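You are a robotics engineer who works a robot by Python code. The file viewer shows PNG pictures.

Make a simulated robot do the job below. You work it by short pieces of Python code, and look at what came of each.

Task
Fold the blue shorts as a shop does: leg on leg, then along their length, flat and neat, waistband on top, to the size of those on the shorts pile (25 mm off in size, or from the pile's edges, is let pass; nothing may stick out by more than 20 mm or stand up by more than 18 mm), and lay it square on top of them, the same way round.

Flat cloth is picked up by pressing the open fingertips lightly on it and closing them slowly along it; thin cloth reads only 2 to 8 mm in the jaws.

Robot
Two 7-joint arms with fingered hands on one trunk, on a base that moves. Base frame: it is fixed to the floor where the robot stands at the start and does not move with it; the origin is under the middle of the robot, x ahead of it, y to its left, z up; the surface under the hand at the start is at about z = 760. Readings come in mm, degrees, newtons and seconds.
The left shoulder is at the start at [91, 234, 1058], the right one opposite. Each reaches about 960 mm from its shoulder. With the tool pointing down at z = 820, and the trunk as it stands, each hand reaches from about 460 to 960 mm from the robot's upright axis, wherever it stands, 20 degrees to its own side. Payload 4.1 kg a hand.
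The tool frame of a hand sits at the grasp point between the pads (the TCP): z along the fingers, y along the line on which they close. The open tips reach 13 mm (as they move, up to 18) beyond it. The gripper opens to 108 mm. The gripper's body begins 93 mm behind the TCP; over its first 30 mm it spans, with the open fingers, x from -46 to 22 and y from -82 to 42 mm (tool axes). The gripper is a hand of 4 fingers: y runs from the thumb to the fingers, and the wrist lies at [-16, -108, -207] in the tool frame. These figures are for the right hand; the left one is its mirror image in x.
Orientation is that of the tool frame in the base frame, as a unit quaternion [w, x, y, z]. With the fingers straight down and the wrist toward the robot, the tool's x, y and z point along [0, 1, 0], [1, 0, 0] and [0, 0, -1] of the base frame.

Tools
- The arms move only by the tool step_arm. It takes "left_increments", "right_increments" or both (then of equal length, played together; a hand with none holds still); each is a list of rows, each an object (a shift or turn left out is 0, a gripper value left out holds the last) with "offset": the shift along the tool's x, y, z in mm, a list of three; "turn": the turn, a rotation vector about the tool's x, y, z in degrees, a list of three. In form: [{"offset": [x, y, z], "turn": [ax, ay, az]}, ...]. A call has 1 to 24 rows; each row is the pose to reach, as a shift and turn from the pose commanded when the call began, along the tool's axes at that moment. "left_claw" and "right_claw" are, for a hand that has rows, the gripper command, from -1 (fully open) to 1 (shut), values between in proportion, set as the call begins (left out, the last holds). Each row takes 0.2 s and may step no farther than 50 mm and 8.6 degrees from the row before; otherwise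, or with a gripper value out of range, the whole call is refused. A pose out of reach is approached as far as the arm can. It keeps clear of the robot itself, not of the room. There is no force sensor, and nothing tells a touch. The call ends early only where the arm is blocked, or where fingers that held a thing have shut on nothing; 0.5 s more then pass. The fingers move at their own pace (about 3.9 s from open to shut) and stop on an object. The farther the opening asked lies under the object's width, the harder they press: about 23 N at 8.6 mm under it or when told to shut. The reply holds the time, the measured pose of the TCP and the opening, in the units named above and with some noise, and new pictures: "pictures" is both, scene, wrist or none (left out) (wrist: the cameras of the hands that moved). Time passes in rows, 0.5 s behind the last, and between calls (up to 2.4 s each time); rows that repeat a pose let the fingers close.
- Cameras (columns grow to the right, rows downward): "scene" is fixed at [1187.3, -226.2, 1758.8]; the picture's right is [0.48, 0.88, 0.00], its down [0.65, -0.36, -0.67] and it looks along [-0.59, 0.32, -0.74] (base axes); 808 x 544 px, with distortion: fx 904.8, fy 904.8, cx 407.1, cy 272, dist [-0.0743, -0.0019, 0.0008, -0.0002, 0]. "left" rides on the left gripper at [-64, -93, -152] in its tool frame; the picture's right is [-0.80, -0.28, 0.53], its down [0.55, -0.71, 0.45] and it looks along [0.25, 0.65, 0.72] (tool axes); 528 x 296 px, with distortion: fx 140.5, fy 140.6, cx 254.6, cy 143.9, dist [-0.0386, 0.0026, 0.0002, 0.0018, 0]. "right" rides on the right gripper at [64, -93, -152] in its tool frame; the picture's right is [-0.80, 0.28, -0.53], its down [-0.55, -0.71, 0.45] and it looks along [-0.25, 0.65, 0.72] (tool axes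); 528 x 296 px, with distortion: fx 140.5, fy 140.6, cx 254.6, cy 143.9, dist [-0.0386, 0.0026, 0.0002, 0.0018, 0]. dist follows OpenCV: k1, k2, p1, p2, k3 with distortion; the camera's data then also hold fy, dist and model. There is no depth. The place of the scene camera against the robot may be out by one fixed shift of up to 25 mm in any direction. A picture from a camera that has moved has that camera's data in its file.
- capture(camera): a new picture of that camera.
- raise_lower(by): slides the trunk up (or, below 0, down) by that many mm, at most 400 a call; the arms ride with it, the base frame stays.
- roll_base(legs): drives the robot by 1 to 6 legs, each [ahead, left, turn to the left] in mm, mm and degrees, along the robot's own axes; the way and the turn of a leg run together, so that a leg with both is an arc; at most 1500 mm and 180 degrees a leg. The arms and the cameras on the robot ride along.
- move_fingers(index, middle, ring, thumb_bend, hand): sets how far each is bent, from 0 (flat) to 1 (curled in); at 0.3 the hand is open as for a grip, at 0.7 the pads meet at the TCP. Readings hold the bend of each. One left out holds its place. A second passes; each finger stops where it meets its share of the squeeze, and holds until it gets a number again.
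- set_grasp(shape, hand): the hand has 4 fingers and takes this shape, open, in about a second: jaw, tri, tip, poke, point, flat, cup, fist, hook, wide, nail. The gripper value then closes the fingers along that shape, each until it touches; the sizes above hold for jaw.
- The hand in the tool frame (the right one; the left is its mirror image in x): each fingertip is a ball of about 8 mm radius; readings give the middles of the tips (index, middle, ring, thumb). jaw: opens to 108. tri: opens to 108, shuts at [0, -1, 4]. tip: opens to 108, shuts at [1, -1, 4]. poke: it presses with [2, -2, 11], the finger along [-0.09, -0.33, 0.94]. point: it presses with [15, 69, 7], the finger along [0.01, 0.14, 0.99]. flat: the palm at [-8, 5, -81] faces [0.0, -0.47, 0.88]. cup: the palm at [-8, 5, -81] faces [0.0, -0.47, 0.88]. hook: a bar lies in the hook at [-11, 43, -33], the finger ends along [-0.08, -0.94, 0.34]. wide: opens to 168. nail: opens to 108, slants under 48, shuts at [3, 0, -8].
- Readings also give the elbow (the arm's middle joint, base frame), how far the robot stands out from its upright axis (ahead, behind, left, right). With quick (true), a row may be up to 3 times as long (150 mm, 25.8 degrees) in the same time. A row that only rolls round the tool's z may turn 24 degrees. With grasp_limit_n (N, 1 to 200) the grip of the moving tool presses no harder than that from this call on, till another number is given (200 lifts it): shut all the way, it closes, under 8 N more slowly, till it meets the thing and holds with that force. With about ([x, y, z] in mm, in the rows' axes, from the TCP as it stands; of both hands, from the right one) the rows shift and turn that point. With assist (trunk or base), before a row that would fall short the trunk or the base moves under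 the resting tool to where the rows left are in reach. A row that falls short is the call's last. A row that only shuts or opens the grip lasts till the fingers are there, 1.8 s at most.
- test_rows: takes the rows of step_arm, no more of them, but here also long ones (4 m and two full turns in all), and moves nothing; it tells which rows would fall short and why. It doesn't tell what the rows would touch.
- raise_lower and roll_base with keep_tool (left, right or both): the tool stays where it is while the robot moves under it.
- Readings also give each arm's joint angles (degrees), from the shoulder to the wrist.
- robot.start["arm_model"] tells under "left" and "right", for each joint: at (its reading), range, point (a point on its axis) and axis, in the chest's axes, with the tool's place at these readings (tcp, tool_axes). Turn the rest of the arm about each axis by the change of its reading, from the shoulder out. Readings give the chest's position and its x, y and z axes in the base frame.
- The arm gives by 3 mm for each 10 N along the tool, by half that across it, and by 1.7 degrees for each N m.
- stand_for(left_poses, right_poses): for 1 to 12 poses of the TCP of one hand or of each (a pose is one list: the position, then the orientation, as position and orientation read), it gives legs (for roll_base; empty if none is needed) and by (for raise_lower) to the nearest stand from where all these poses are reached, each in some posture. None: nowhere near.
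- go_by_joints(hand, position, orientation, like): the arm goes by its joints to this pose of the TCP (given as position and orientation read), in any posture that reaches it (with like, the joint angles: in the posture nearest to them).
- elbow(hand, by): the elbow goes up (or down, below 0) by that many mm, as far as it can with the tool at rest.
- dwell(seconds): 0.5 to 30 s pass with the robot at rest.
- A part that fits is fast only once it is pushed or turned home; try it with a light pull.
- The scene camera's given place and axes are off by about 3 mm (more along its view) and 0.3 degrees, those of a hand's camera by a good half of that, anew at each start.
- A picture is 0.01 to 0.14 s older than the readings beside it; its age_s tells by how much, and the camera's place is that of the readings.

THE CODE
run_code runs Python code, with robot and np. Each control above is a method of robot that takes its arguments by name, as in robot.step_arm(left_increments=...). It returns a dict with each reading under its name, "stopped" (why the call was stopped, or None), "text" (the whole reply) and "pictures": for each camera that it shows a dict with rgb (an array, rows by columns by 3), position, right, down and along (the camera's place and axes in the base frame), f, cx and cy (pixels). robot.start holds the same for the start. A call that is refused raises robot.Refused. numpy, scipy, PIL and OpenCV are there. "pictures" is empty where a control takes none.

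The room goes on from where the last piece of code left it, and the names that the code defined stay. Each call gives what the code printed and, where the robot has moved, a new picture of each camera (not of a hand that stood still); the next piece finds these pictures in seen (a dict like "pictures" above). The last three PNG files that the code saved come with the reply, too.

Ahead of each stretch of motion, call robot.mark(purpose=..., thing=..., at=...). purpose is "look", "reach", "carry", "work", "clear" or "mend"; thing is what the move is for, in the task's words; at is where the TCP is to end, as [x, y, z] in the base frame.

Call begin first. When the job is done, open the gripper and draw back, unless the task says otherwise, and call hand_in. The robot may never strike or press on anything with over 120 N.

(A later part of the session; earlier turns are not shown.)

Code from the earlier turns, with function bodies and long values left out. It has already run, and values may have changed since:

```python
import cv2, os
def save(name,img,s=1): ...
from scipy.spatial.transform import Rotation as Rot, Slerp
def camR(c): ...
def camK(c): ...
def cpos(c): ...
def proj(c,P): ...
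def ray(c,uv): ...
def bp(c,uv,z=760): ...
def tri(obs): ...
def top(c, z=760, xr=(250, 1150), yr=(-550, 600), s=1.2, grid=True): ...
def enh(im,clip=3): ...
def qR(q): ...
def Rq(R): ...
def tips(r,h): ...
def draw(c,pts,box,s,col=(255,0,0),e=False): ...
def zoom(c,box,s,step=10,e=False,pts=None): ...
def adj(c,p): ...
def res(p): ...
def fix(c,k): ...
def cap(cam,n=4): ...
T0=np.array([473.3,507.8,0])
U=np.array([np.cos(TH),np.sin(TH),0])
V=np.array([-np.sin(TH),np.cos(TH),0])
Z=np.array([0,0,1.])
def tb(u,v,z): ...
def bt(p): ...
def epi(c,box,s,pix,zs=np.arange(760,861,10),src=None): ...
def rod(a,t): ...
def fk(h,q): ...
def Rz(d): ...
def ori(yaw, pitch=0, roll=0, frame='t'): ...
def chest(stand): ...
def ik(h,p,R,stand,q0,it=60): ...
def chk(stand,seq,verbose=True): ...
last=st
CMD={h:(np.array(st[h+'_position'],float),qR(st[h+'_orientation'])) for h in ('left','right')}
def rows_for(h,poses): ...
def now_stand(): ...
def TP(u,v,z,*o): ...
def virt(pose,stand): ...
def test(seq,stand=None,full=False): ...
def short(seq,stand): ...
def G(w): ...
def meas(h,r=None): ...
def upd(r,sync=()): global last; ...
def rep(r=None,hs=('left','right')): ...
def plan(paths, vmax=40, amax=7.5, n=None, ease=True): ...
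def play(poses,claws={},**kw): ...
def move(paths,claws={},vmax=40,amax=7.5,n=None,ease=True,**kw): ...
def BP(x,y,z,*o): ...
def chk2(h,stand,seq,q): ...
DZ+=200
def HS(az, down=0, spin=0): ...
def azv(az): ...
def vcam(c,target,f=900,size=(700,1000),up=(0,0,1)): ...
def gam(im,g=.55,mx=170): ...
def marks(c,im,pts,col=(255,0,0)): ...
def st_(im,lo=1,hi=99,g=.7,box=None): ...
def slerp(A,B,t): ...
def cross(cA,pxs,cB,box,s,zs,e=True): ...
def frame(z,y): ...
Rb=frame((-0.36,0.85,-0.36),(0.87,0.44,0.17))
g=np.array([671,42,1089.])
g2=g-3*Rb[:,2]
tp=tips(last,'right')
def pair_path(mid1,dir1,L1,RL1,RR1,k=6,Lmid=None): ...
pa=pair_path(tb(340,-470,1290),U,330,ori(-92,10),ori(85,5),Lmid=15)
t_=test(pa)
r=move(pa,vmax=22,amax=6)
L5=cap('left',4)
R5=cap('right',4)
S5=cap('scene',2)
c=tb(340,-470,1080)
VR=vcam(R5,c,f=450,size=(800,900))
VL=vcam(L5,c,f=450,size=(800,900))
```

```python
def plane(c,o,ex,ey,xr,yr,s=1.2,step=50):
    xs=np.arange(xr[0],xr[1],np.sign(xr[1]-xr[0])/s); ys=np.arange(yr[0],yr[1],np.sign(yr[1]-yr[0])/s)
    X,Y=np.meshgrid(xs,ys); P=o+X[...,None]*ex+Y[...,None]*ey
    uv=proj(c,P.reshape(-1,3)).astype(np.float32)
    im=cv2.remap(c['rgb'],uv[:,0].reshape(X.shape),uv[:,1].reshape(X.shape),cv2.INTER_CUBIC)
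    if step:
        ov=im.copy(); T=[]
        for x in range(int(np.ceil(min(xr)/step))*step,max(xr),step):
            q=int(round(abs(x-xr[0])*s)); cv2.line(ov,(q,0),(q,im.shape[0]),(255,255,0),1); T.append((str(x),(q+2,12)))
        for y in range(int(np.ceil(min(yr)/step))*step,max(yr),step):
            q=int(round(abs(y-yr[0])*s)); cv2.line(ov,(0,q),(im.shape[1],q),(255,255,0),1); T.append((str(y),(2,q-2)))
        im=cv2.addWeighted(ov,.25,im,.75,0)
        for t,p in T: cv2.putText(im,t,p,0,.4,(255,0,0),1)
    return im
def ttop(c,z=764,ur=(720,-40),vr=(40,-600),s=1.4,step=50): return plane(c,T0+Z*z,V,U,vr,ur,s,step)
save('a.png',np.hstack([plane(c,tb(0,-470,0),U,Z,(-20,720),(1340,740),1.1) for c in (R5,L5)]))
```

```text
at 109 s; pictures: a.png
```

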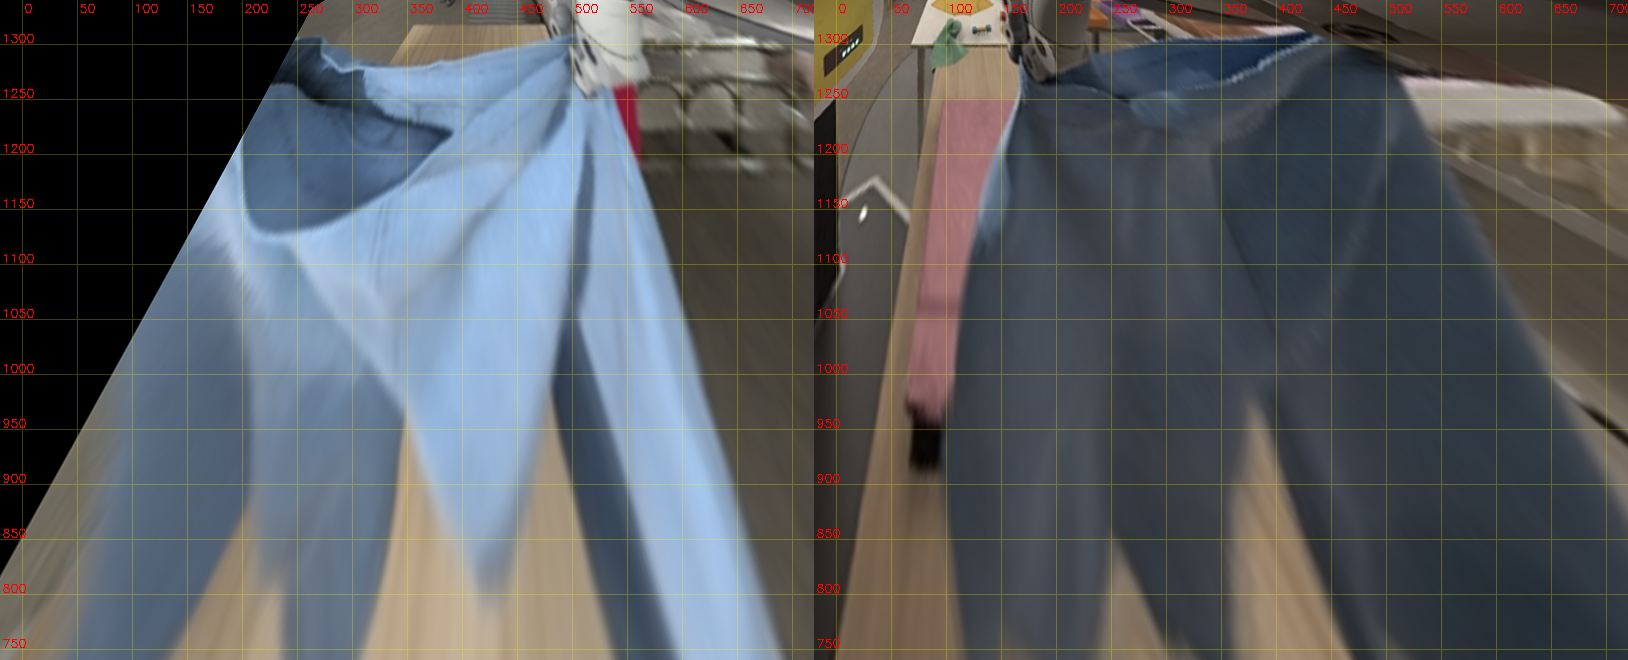

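```python
def sep(): return np.linalg.norm(meas('left')[0]-meas('right')[0]), np.linalg.norm(CMD['left'][0]-CMD['right'][0])
print(sep())
r=move({'left':[(tb(165,-470,1290),CMD['left'][1])],'right':[(tb(515,-470,1290),CMD['right'][1])]},n=4); print(sep()); rep(); print(r['left_fingertips'],r['right_fingertips'])
L5=cap('left',3); R5=cap('right',3); S5=cap('scene',2)
c=tb(340,-470,1130)
VR=vcam(R5,c,f=450,size=(800,900)); VL=vcam(L5,c,f=450,size=(800,900)); save('a.png',np.hstack([st_(VR['rgb'],hi=99),st_(VL['rgb'],hi=99)]))
```

```text
(np.float64(327.996280466715), np.float64(330.00000000000017))
(np.float64(346.6462173455813), np.float64(350.0000000000001))
t 110.6 stopped None base [-256.4 -644.1   21.   200. ] chest z 1244.2
left [ 456.9    8.5 1289.9] tab [ 166.1 -471.2 1289.9] err [ 0.6 -1.5 -0.1] 0.1 deg w 0.0 q [ 82.  40. -29. 113. 122. -84. -14.]
right [ 780.3 -116.3 1290.9] tab [ 512.7 -470.  1290.9] err [-2.1  0.9  0.9] 0.2 deg w 0.0 q [ 92.  46. -48.  64. 104. -80. -22.]
[[-10.7, 2.8, 5.3], [7.2, 5.6, 5.6], [27.8, -0.3, 0.2], [-0.7, -7.6, 3.4]] [[9.6, 2.2, 3.8], [-7.3, 3.9, 5.6], [-26.6, -0.3, -0.7], [1.3, -9.2, 4.5]]
at 113 s; pictures: scene, right, left, a.png
```

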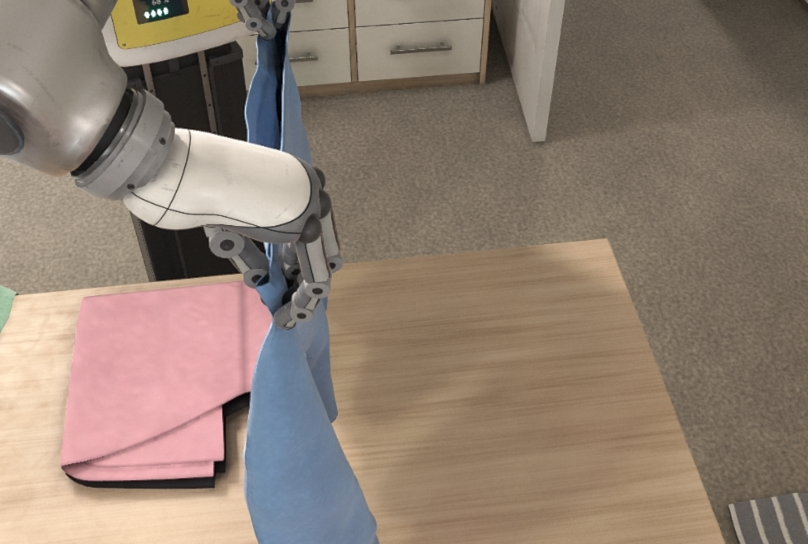

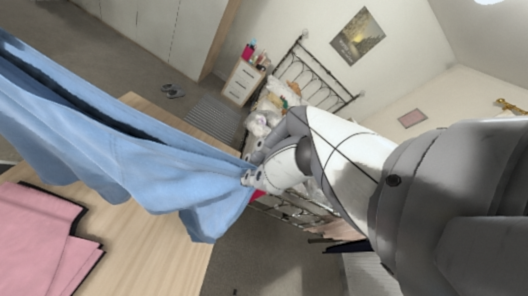

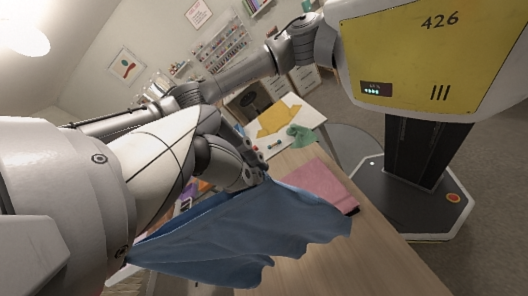

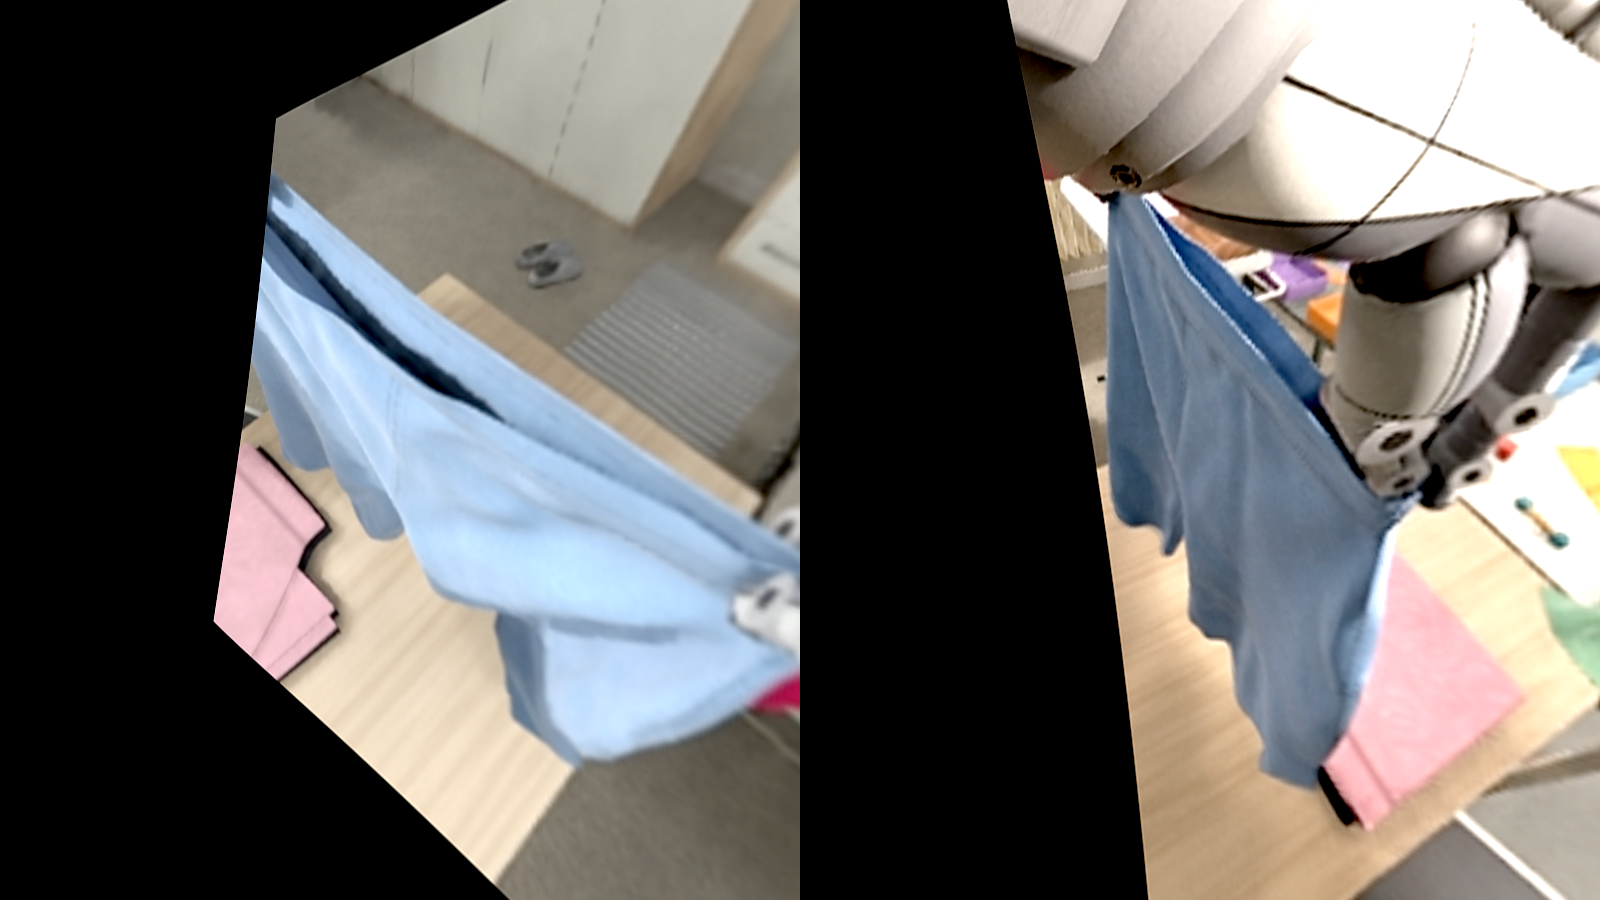

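```python
imr=st_(VR['rgb'],hi=99); 
for px,col in [((515,788),(255,0,0)),((463,768),(0,255,0)),((395,622),(255,255,0)),((370,553),(255,0,255)),((312,505),(0,255,255)),((382,470),(255,128,0))]:
    zs=np.arange(780,1101,20); imr=marks(VR,imr,[bp(VL,px,z) for z in zs],col)
    u,v=proj(VR,[bp(VL,px,840)])[0]; cv2.circle(imr,(int(u),int(v)),7,col,1)
    print(px,bt(bp(VL,px,840)).round(0))
save('a.png',imr)
RL,RR=CMD['left'][1],CMD['right'][1]
def layp(pts):
    return {'left':[(tb(165,v,z),ori(-92,pl)) for v,z,pl,pr in pts],'right':[(tb(515,v,z),ori(85,pr)) for v,z,pl,pr in pts]}
pts=[(-500,1250,10,5),(-440,1190,12,5),(-340,1090,15,5),(-290,1040,18,5),(-240,990,20,0),(-140,890,25,0),(-30,785,30,0)]
print('here',short(layp(pts),None))
for stand in [(-256,-300,10,80),(-256,-250,10,50),(-256,-250,15,80),(-270,-230,10,50),(-256,-250,0,50)]:
    print(stand,short(layp(pts),stand))
```

```text
(515, 788) [  96. -481.  840.]
(463, 768) [ 135. -442.  840.]
(395, 622) [ 308. -446.  840.]
(370, 553) [ 413. -459.  840.]
(312, 505) [ 531. -412.  840.]
(382, 470) [ 546. -540.  840.]
here {'l': 'row 7 (row 7: joint 6 at its end (1 is at the shoulder); short by 71.0 mm and 2.0 degrees; no clear posture re', 'r': 'row 4, 5, 6, 7 (row 4: the arm is stretched; short by 3.0 mm and 0.0 degrees; no clear posture reaches the las'}
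(-256, -300, 10, 80) {'r': 'row 7 (row 7: the arm is stretched; short by 64.0 mm and 0.0 degrees; no clear posture reaches the last pose f'}
(-256, -250, 10, 50) {'l': 'row 1 (row 1: the arm would meet the other arm; short by 57.0 mm and 1.0 degrees; another posture of the arm r', 'r': 'row 1 (row 1: the arm would meet the other arm; short by 49.0 mm and 1.0 degrees; another posture of the arm r'}
(-256, -250, 15, 80) {'l': 'row 1 (row 1: the arm would meet the other arm; short by 14.0 mm and 0.0 degrees; another posture of the arm r', 'r': 'row 1 (row 1: the arm would meet the other arm; short by 12.0 mm and 0.0 degrees; another posture of the arm r'}
(-270, -230, 10, 50) {'l': 'row 1 (row 1: the arm would meet the other arm; short by 105.0 mm and 3.0 degrees; another posture of the arm ', 'r': 'row 1, 2, 7 (row 1: the arm is stretched; short by 72.0 mm and 2.0 degrees; the last pose is in reach with the'}
(-256, -250, 0, 50) {'l': 'row 1, 2 (row 1: the arm would meet the other arm; short by 130.0 mm and 10.0 degrees; another posture of the ', 'r': 'row 1, 2, 7 (row 1: the arm is stretched; short by 75.0 mm and 9.0 degrees; no clear posture reaches the last '}
at 113 s; pictures: scene, a.png
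```

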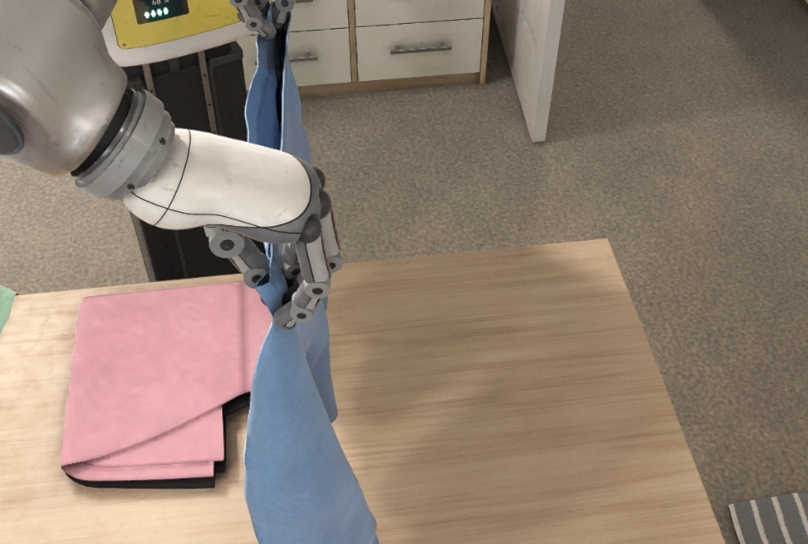

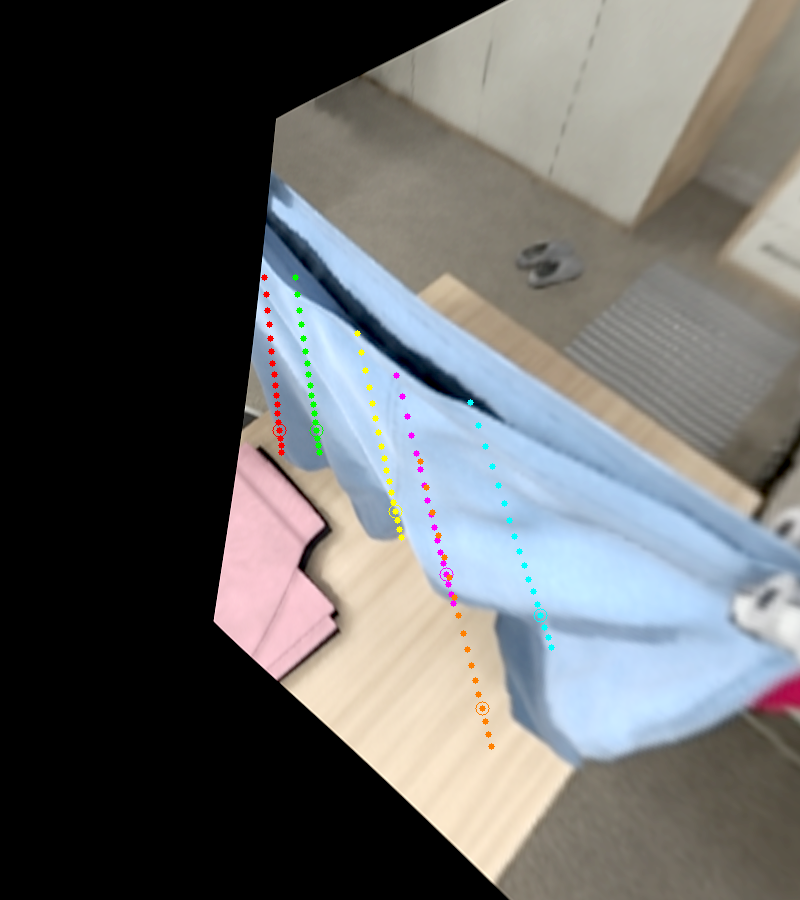

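```python
pts=[(-470,1290,10,5),(-495,1250,10,5),(-440,1190,12,5),(-340,1090,15,5),(-240,990,20,0),(-140,890,25,0),(-30,785,30,0)]
for stand in [(-256,-270,18,60),(-256,-280,20,60),(-256,-265,15,60),(-256,-290,20,30),(-256,-280,22,100),(-245,-290,18,60)]:
    print(stand,short(layp(pts),stand))
```

```text
(-256, -270, 18, 60) {'l': 'row 1, 2 (row 1: the arm would meet the other arm; short by 16.0 mm and 0.0 degrees; another posture of the ar', 'r': 'row 1, 2 (row 1: the arm would meet the other arm; short by 11.0 mm and 0.0 degrees; another posture of the ar'}
(-256, -280, 20, 60) {}
(-256, -265, 15, 60) {'l': 'row 1, 2 (row 1: the arm would meet the other arm; short by 24.0 mm and 0.0 degrees; another posture of the ar', 'r': 'row 1, 2 (row 1: the arm would meet the other arm; short by 26.0 mm and 0.0 degrees; another posture of the ar'}
(-256, -290, 20, 30) {'l': 'row 1 (row 1: the arm would meet the other arm; short by 14.0 mm and 0.0 degrees; another posture of the arm r', 'r': 'row 1 (row 1: the arm would meet the other arm; short by 13.0 mm and 0.0 degrees; another posture of the arm r'}
(-256, -280, 22, 100) {}
(-245, -290, 18, 60) {}
at 113 s; pictures: scene
```

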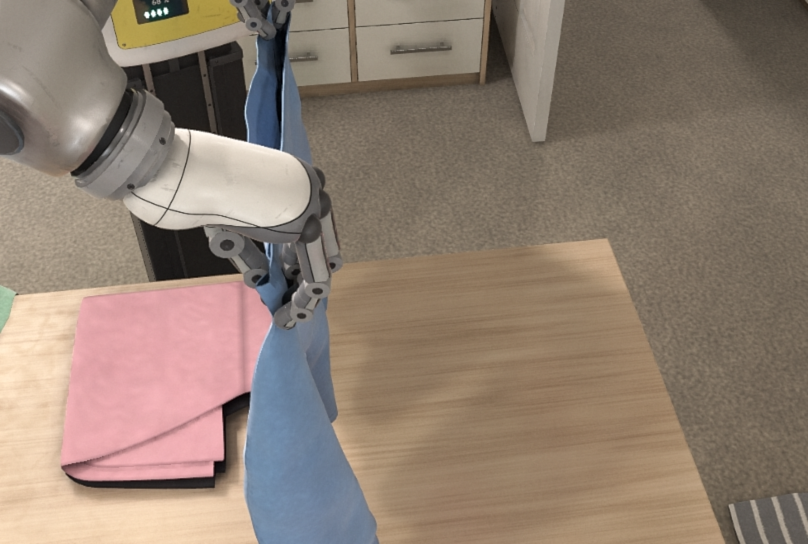

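```python
def base_to(u,v,hd,keep=None):
    n=now_stand(); d=np.array([u-n[0],v-n[1]]); a=np.radians(n[2]); dh=hd-n[2]
    al=np.array([d[0]*np.cos(a)+d[1]*np.sin(a),-d[0]*np.sin(a)+d[1]*np.cos(a)])
    th=np.radians(dh)
    if abs(th)>1e-3:
        A=np.array([[np.sin(th),-(1-np.cos(th))],[1-np.cos(th),np.sin(th)]])/th; al=np.linalg.solve(A,al)
    kw={'keep_tool':keep} if keep else {}
    return upd(robot.roll_base(legs=[[float(al[0]),float(al[1]),float(dh)]],**kw),('left','right'))
robot.mark(purpose='work',thing='blue shorts: spread them flat on the table',at=list(map(float,tb(515,-30,785))))
r=base_to(-256,-283,21.5,'both'); rep(); print(sep())
if not r['stopped']:
    r=upd(robot.raise_lower(by=-110,keep_tool='both'),('left','right')); DZ-=110; rep(); print(sep())
print(short(layp(pts[1:]),None))
```

```text
t 121.0 stopped None base [-261.4 -286.7   21.9  200. ] chest z 1242.3
left [ 457.5    4.  1288.1] tab [ 168.3 -475.1 1288.1] err [0. 0. 0.] 0.0 deg w 0.0 q [103.   6. -46.  98. 100. -65.   4.]
right [ 779.9 -120.9 1288.7] tab [ 514.  -474.4 1288.7] err [0. 0. 0.] 0.0 deg w 0.0 q [ 77.  78. -37.  71. 120. -94. -41.]
(np.float64(345.74865147965505), np.float64(345.74865147965505))
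t 124.0 stopped None base [-261.4 -286.7   21.9   90. ] chest z 1132.7
left [ 457.8    4.3 1289.2] tab [ 168.5 -474.7 1289.2] err [0. 0. 0.] 0.0 deg w 0.0 q [114.   6. -37.  85. 108. -74.   0.]
right [ 779.9 -120.8 1289.5] tab [ 514.  -474.3 1289.5] err [0. 0. 0.] 0.0 deg w 0.0 q [  95.   71.  -39.   52.  113. -108.  -41.]
(np.float64(345.5408948301199), np.float64(345.5408948301199))
{}
at 124 s; pictures: scene, right, left
```

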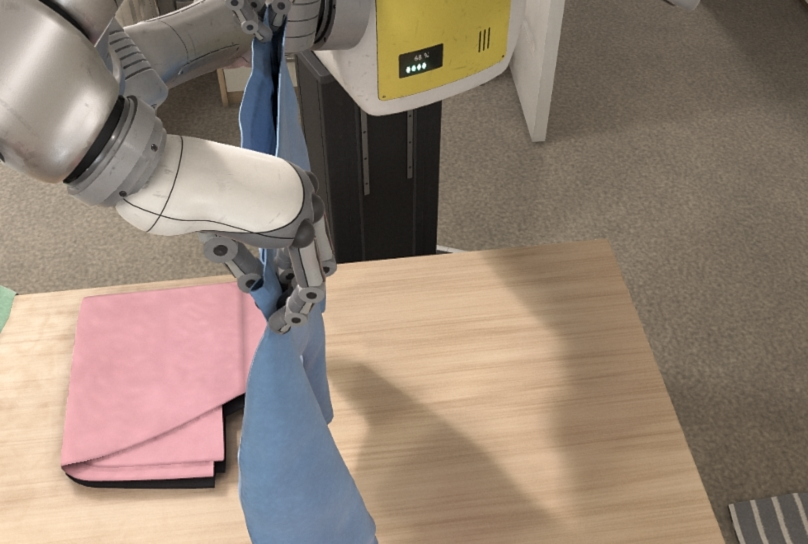

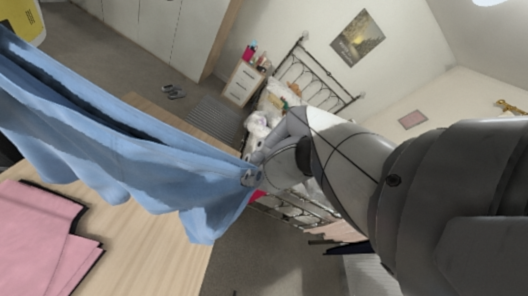

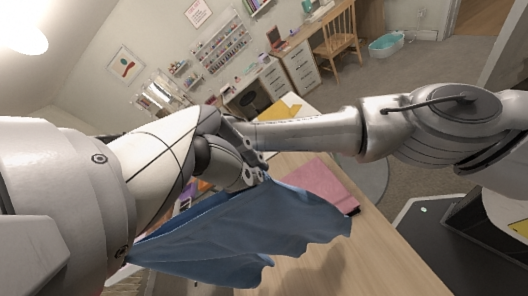

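```python
L5=cap('left',4); R5=cap('right',4); S5=cap('scene',2)
zs=np.arange(780,921,20)
save('a.png',cross(S5,[(333,421),(326,423)],L5,(220,190,380,296),8,zs,e=True))
VL=vcam(L5,tb(250,-470,840),f=1100,size=(900,900)); VR=vcam(R5,tb(350,-470,840),f=900,size=(1100,900))
save('b.png',st_(VL['rgb'])); save('c.png',st_(VR['rgb']))
```

```text
at 124 s; pictures: a.png, b.png, c.png
```

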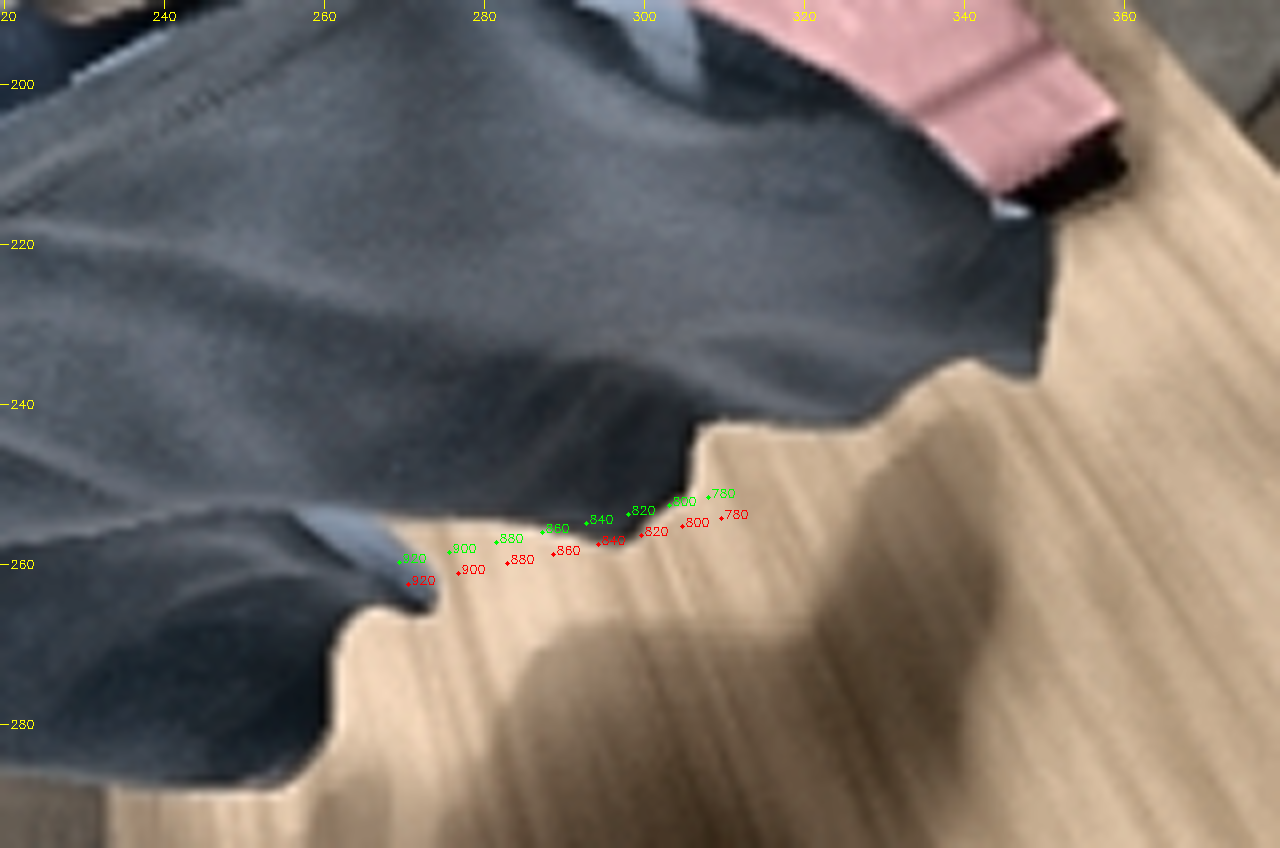

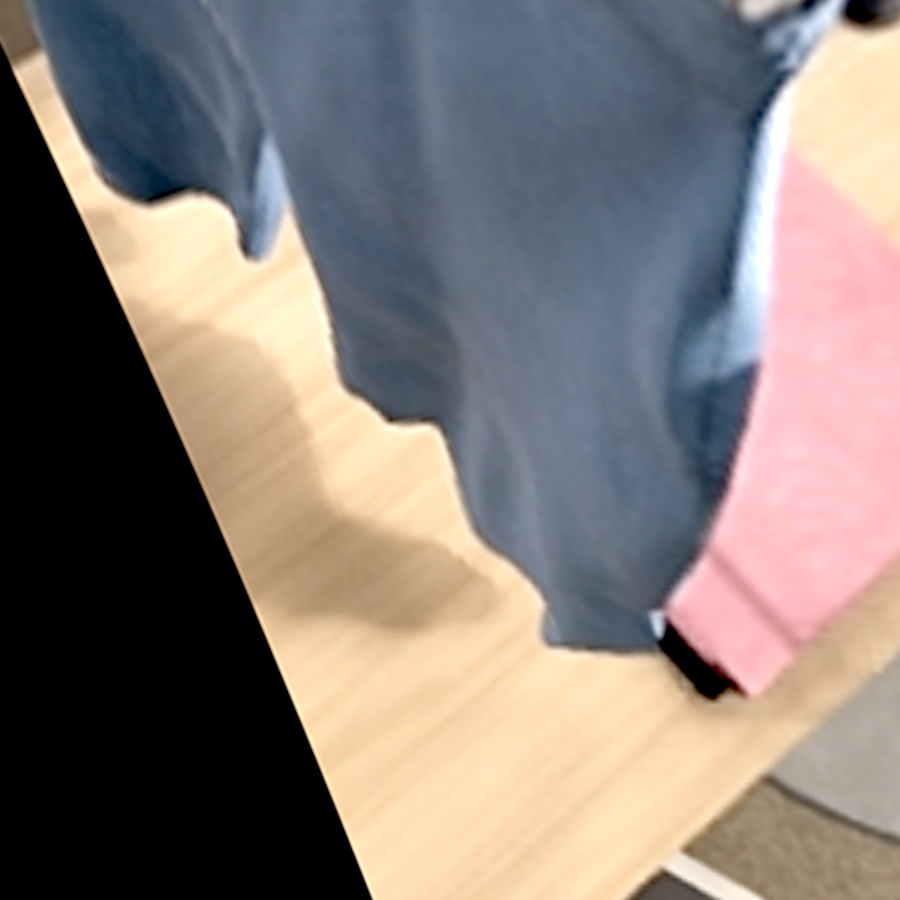

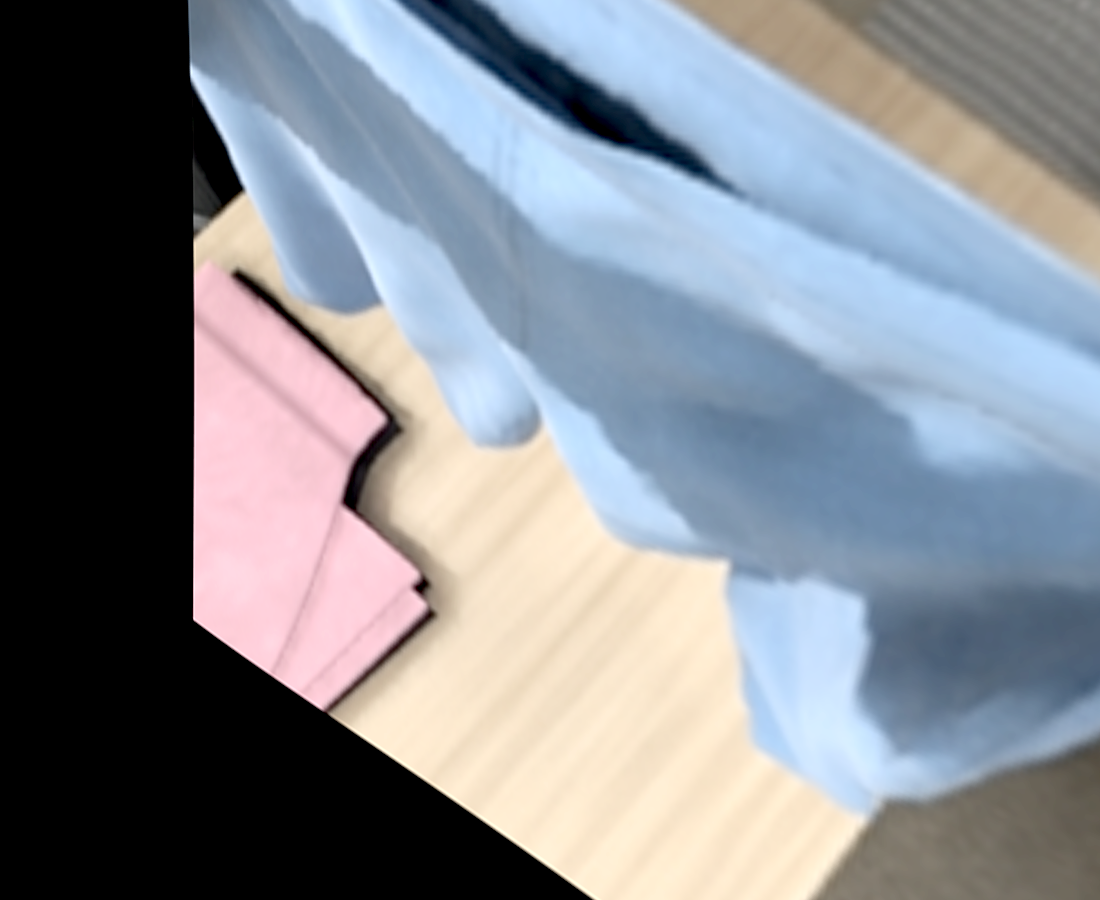

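```python
pts=[(-497,1250,10,5),(-482,1217,11,5),(-400,1152,14,5),(-240,1000,20,2),(-105,868,27,0),(-36,790,32,0)]
pa={'left':[(tb(167,v,z),ori(-92,pl)) for v,z,pl,pr in pts],'right':[(tb(513,v,z-4*(z<800)),ori(86,pr)) for v,z,pl,pr in pts]}
t_=test(pa); print(t_)
if 'every row' in t_:
    robot.mark(purpose='work',thing='blue shorts: spread them flat on the table',at=list(map(float,tb(513,-36,786))))
    r=move(pa,n=24); rep(); print(sep())
    L5=cap('left',3); R5=cap('right',3); S5=cap('scene',3)
    save('a.png',ttop(S5)); save('b.png',ttop(L5)); save('c.png',ttop(R5))
```

```text
every row is in reach
left fingertips at the last pose, as now bent (base frame): [[603.0, 415.0, 788.0], [618.0, 407.0, 789.0], [639.0, 406.0, 790.0], [615.0, 421.0, 783.0]]
right fingertips at the last pose, as now bent (base frame): [[930.0, 297.0, 783.0], [947.0, 291.0, 781.0], [963.0, 279.0, 787.0], [933.0, 282.0, 783.0]]
t 129.6 stopped None base [-261.4 -286.7   21.9   90. ] chest z 1132.5
left [615.  414.9 789.2] tab [165.8 -35.1 789.2] err [-0.8  1.3 -0.8] 0.3 deg w 0.0 q [ 36.  44. -39. 102. 122. -72. -72.]
right [938.1 290.3 785. ] tab [512.1 -33.8 785. ] err [-0.1  2.4 -1. ] 0.3 deg w 0.0 q [ 70.  24. -58.  52.  88. -56. -33.]
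(np.float64(346.31836509200605), np.float64(346.02312061479364))
at 130 s; pictures: scene, right, left, a.png, b.png, c.png
```

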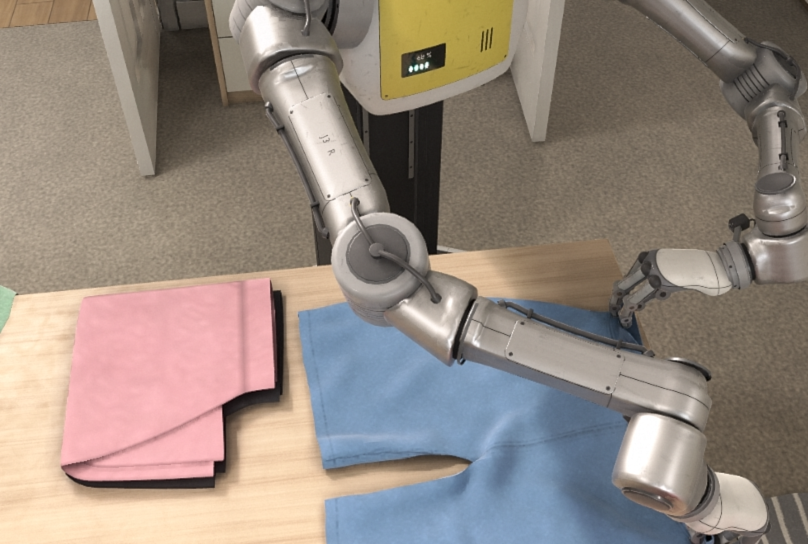

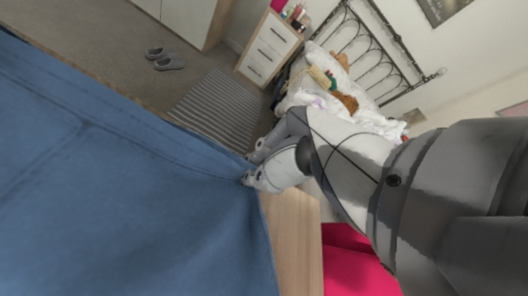

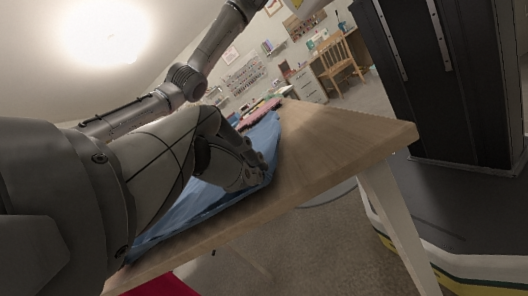

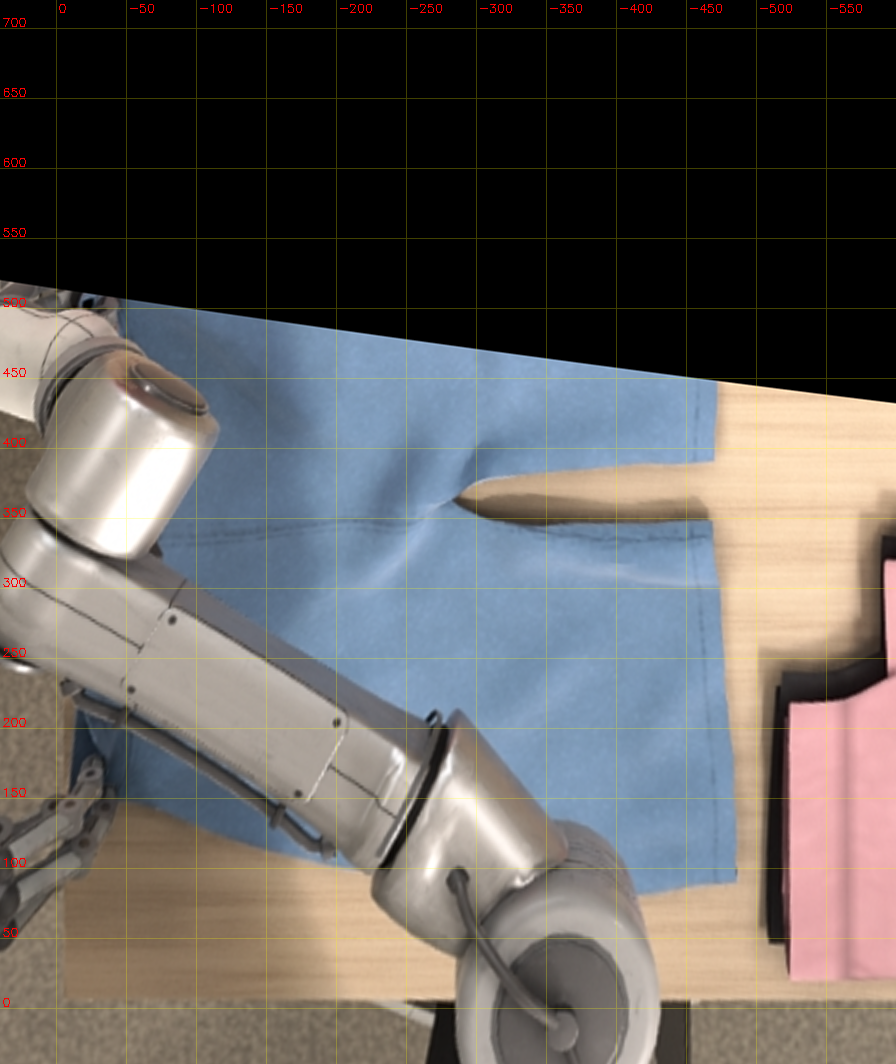

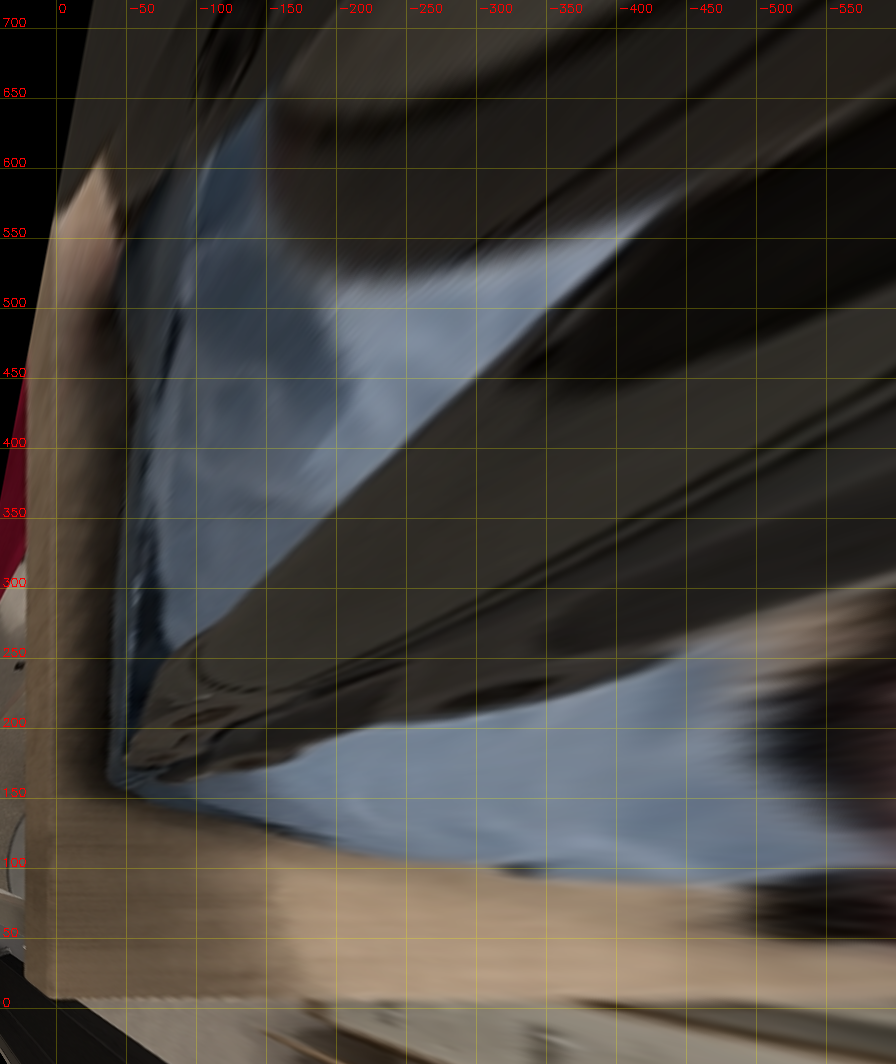

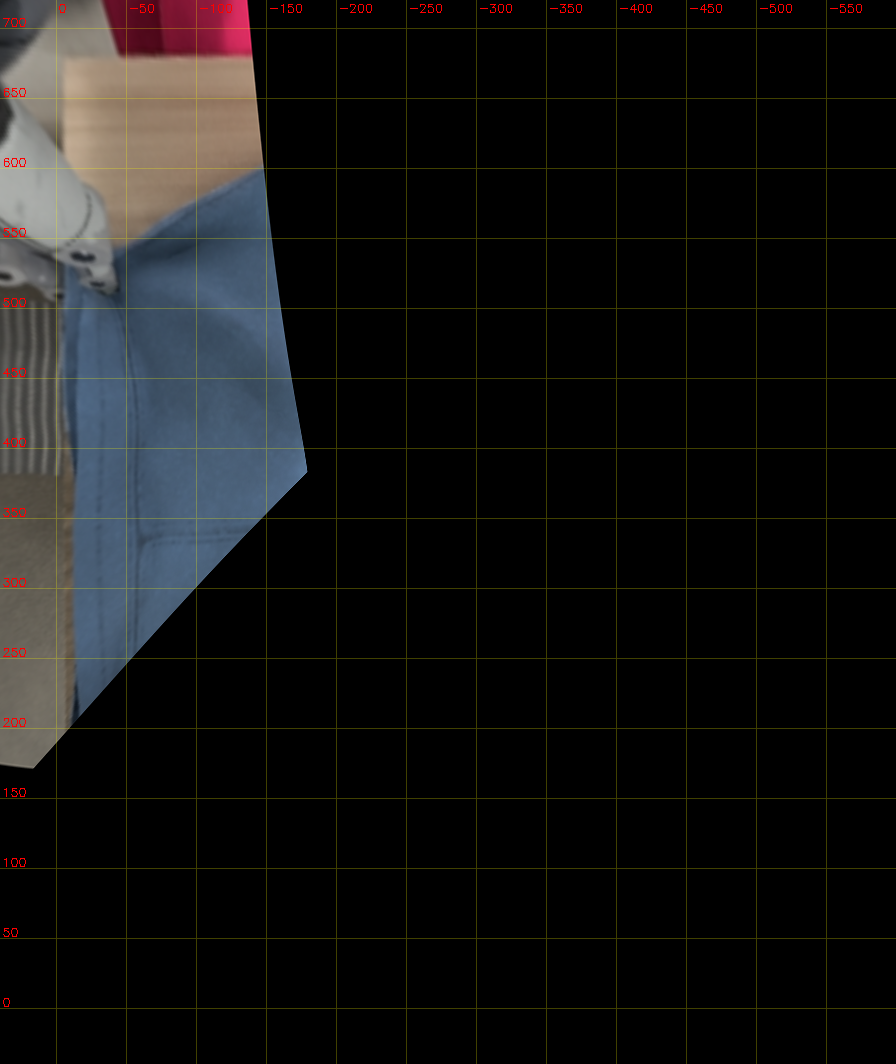

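```python
pa={'left':[TP(167,-5,797,-92,32),TP(165,25,830,-85,28),TP(170,10,900,-45,12),TP(180,-30,940,-5,0)],
    'right':[TP(513,-20,800,86,0),TP(505,-30,850,80,0),TP(430,-250,960,45,0),TP(300,-480,990,10,0)]}
t_=test(pa); print(t_)
if 'every row' in t_:
    P=plan(pa,vmax=40,amax=7.8); print(len(P['left']))
    P={h:[CMD[h]]*3+P[h] for h in P}
    robot.mark(purpose='clear',thing='blue shorts: let go of the waistband',at=list(map(float,tb(300,-480,990))))
    r=play(P,{'left':G(62),'right':G(62)}); rep()
    L5=cap('left',6); R5=cap('right',6); S5=cap('scene',3)
    save('a.png',ttop(S5)); save('b.png',ttop(L5)); save('c.png',ttop(R5))
```

```text
right hand would fall short: row 4 (row 4: joint 4, 6 at its end (1 is at the shoulder); short by 72.0 mm and 10.0 degrees; another posture of the arm reaches the last pose; with assist the robot looks for a place from which the rows are in reach)
left fingertips at the last pose, as now bent (base frame): [[627.0, 407.0, 935.0], [636.0, 421.0, 935.0], [641.0, 441.0, 940.0], [621.0, 420.0, 936.0]]
right fingertips at the last pose, as now bent (base frame): [[583.0, -36.0, 987.0], [581.0, -53.0, 985.0], [573.0, -72.0, 991.0], [569.0, -43.0, 987.0]]
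at 130 s; pictures: scene
```

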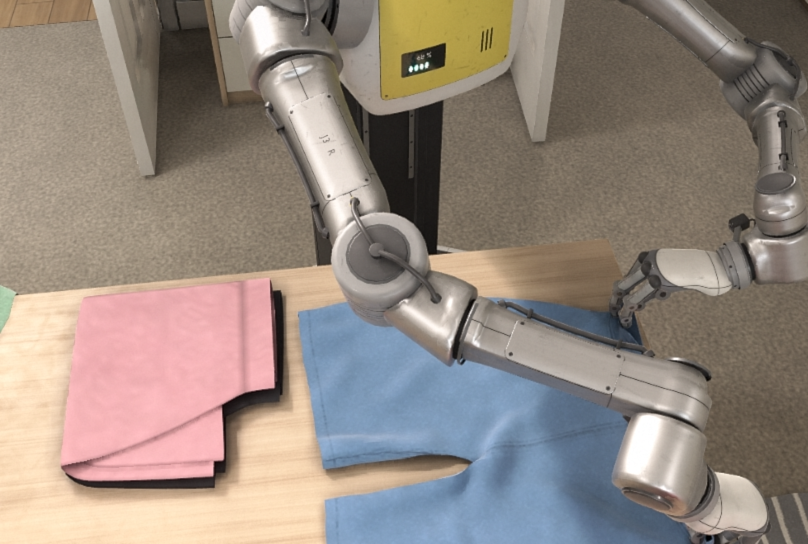

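```python
rel={'left':[TP(165,25,830,-85,28),TP(210,140,900,-20,0)],'right':[TP(505,-30,850,80,0),TP(340,-240,930,30,0)]}
def vtest(pre,seq,stand):
    s={h:[p if len(p)==2 else TP(*p) for p in pre[h]]+[virt(TP(*p),stand) for p in seq[h]] for h in seq}
    return short(s,None)
pick={'left':[(180,-45,775,0,-3),(230,-45,900,0,0),(340,-45,945,0,0)],'right':[(115,-455,775,0,-3),(200,-455,950,0,0),(360,-450,1010,0,0)]}
for stand in [(-400,-280,0,90),(-430,-280,0,90),(-460,-280,0,90),(-400,-250,-10,90),(-370,-250,-15,90)]:
    print(stand,vtest(rel,pick,stand))
put={'left':[(340,-45,945,0,0),(450,-45,900,0,0),(520,-45,785,0,0)],'right':[(400,-450,1010,0,0),(550,-445,950,0,0),(635,-440,785,0,0)]}
for stand in [(-260,-280,0,90),(-290,-280,0,90),(-260,-280,-10,90),(-260,-280,0,30)]:
    print(stand,vtest(rel,put,stand))
```

```text
(-400, -280, 0, 90) {}
(-430, -280, 0, 90) {}
(-460, -280, 0, 90) {}
(-400, -250, -10, 90) {}
(-370, -250, -15, 90) {}
(-260, -280, 0, 90) {}
(-290, -280, 0, 90) {'r': 'row 5 (row 5: the arm is stretched; short by 21.0 mm and 0.0 degrees; the last pose is in reach with the trunk'}
(-260, -280, -10, 90) {'r': 'row 5 (row 5: the arm is stretched; short by 42.0 mm and 0.0 degrees; no clear posture reaches the last pose f'}
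(-260, -280, 0, 30) {}
at 130 s; pictures: scene
```

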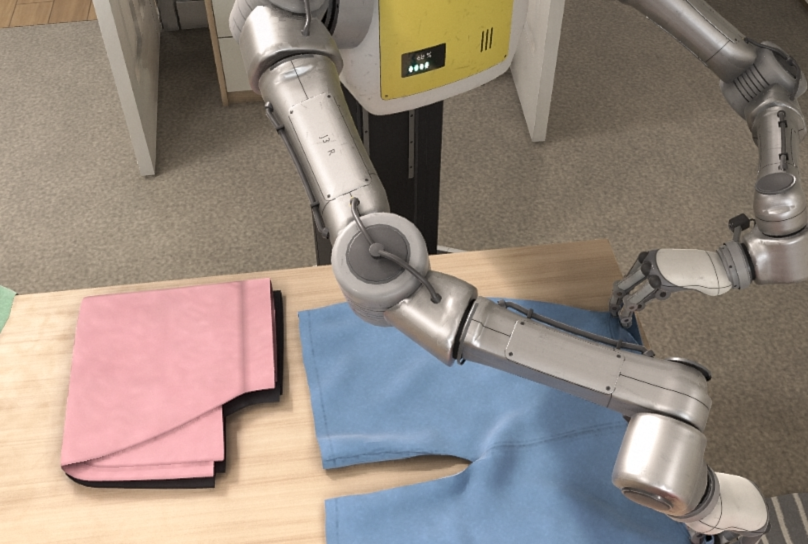

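```python
pa={'left':[TP(167,-5,797,-92,32),TP(168,30,825,-85,28),TP(180,95,890,-35,12),TP(190,145,930,20,0)],
    'right':[TP(513,-20,800,86,0),TP(508,-25,850,82,0),TP(420,-130,935,52,0),TP(310,-245,960,22,0)]}
t_=test(pa); print(t_)
if 'every row' in t_:
    P=plan(pa,vmax=40,amax=7.8); print(len(P['left']))
    P={h:[CMD[h]]*3+P[h] for h in P}
    robot.mark(purpose='clear',thing='blue shorts: let go of the waistband',at=list(map(float,tb(310,-245,960))))
    r=play(P,{'left':G(62),'right':G(62)}); rep()
    L5=cap('left',6); R5=cap('right',6); S5=cap('scene',3)
    save('a.png',ttop(S5)); save('b.png',ttop(L5)); save('c.png',ttop(R5))
```

```text
every row is in reach
left fingertips at the last pose, as now bent (base frame): [[704.0, 567.0, 925.0], [707.0, 584.0, 925.0], [702.0, 604.0, 930.0], [694.0, 576.0, 926.0]]
right fingertips at the last pose, as now bent (base frame): [[675.0, 180.0, 957.0], [677.0, 163.0, 955.0], [674.0, 143.0, 961.0], [663.0, 170.0, 957.0]]
18
t 136.5 stopped None base [-261.4 -286.7   21.9   90. ] chest z 1131.5
left [701.7 577.1 930.1] tab [187.6 147.5 930.1] err [-1.3  3.2  0.1] 0.3 deg w 63.0 q [ 44.  63. -42. 136.  45. -90.  70.]
right [673.6 170.  960. ] tab [ 309.3 -242.   960. ] err [0.5 3.1 0. ] 0.1 deg w 61.5 q [ 62.  63. -58. 142.  50. -94.  88.]
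at 136 s; pictures: scene, right, left, a.png, b.png, c.png
```

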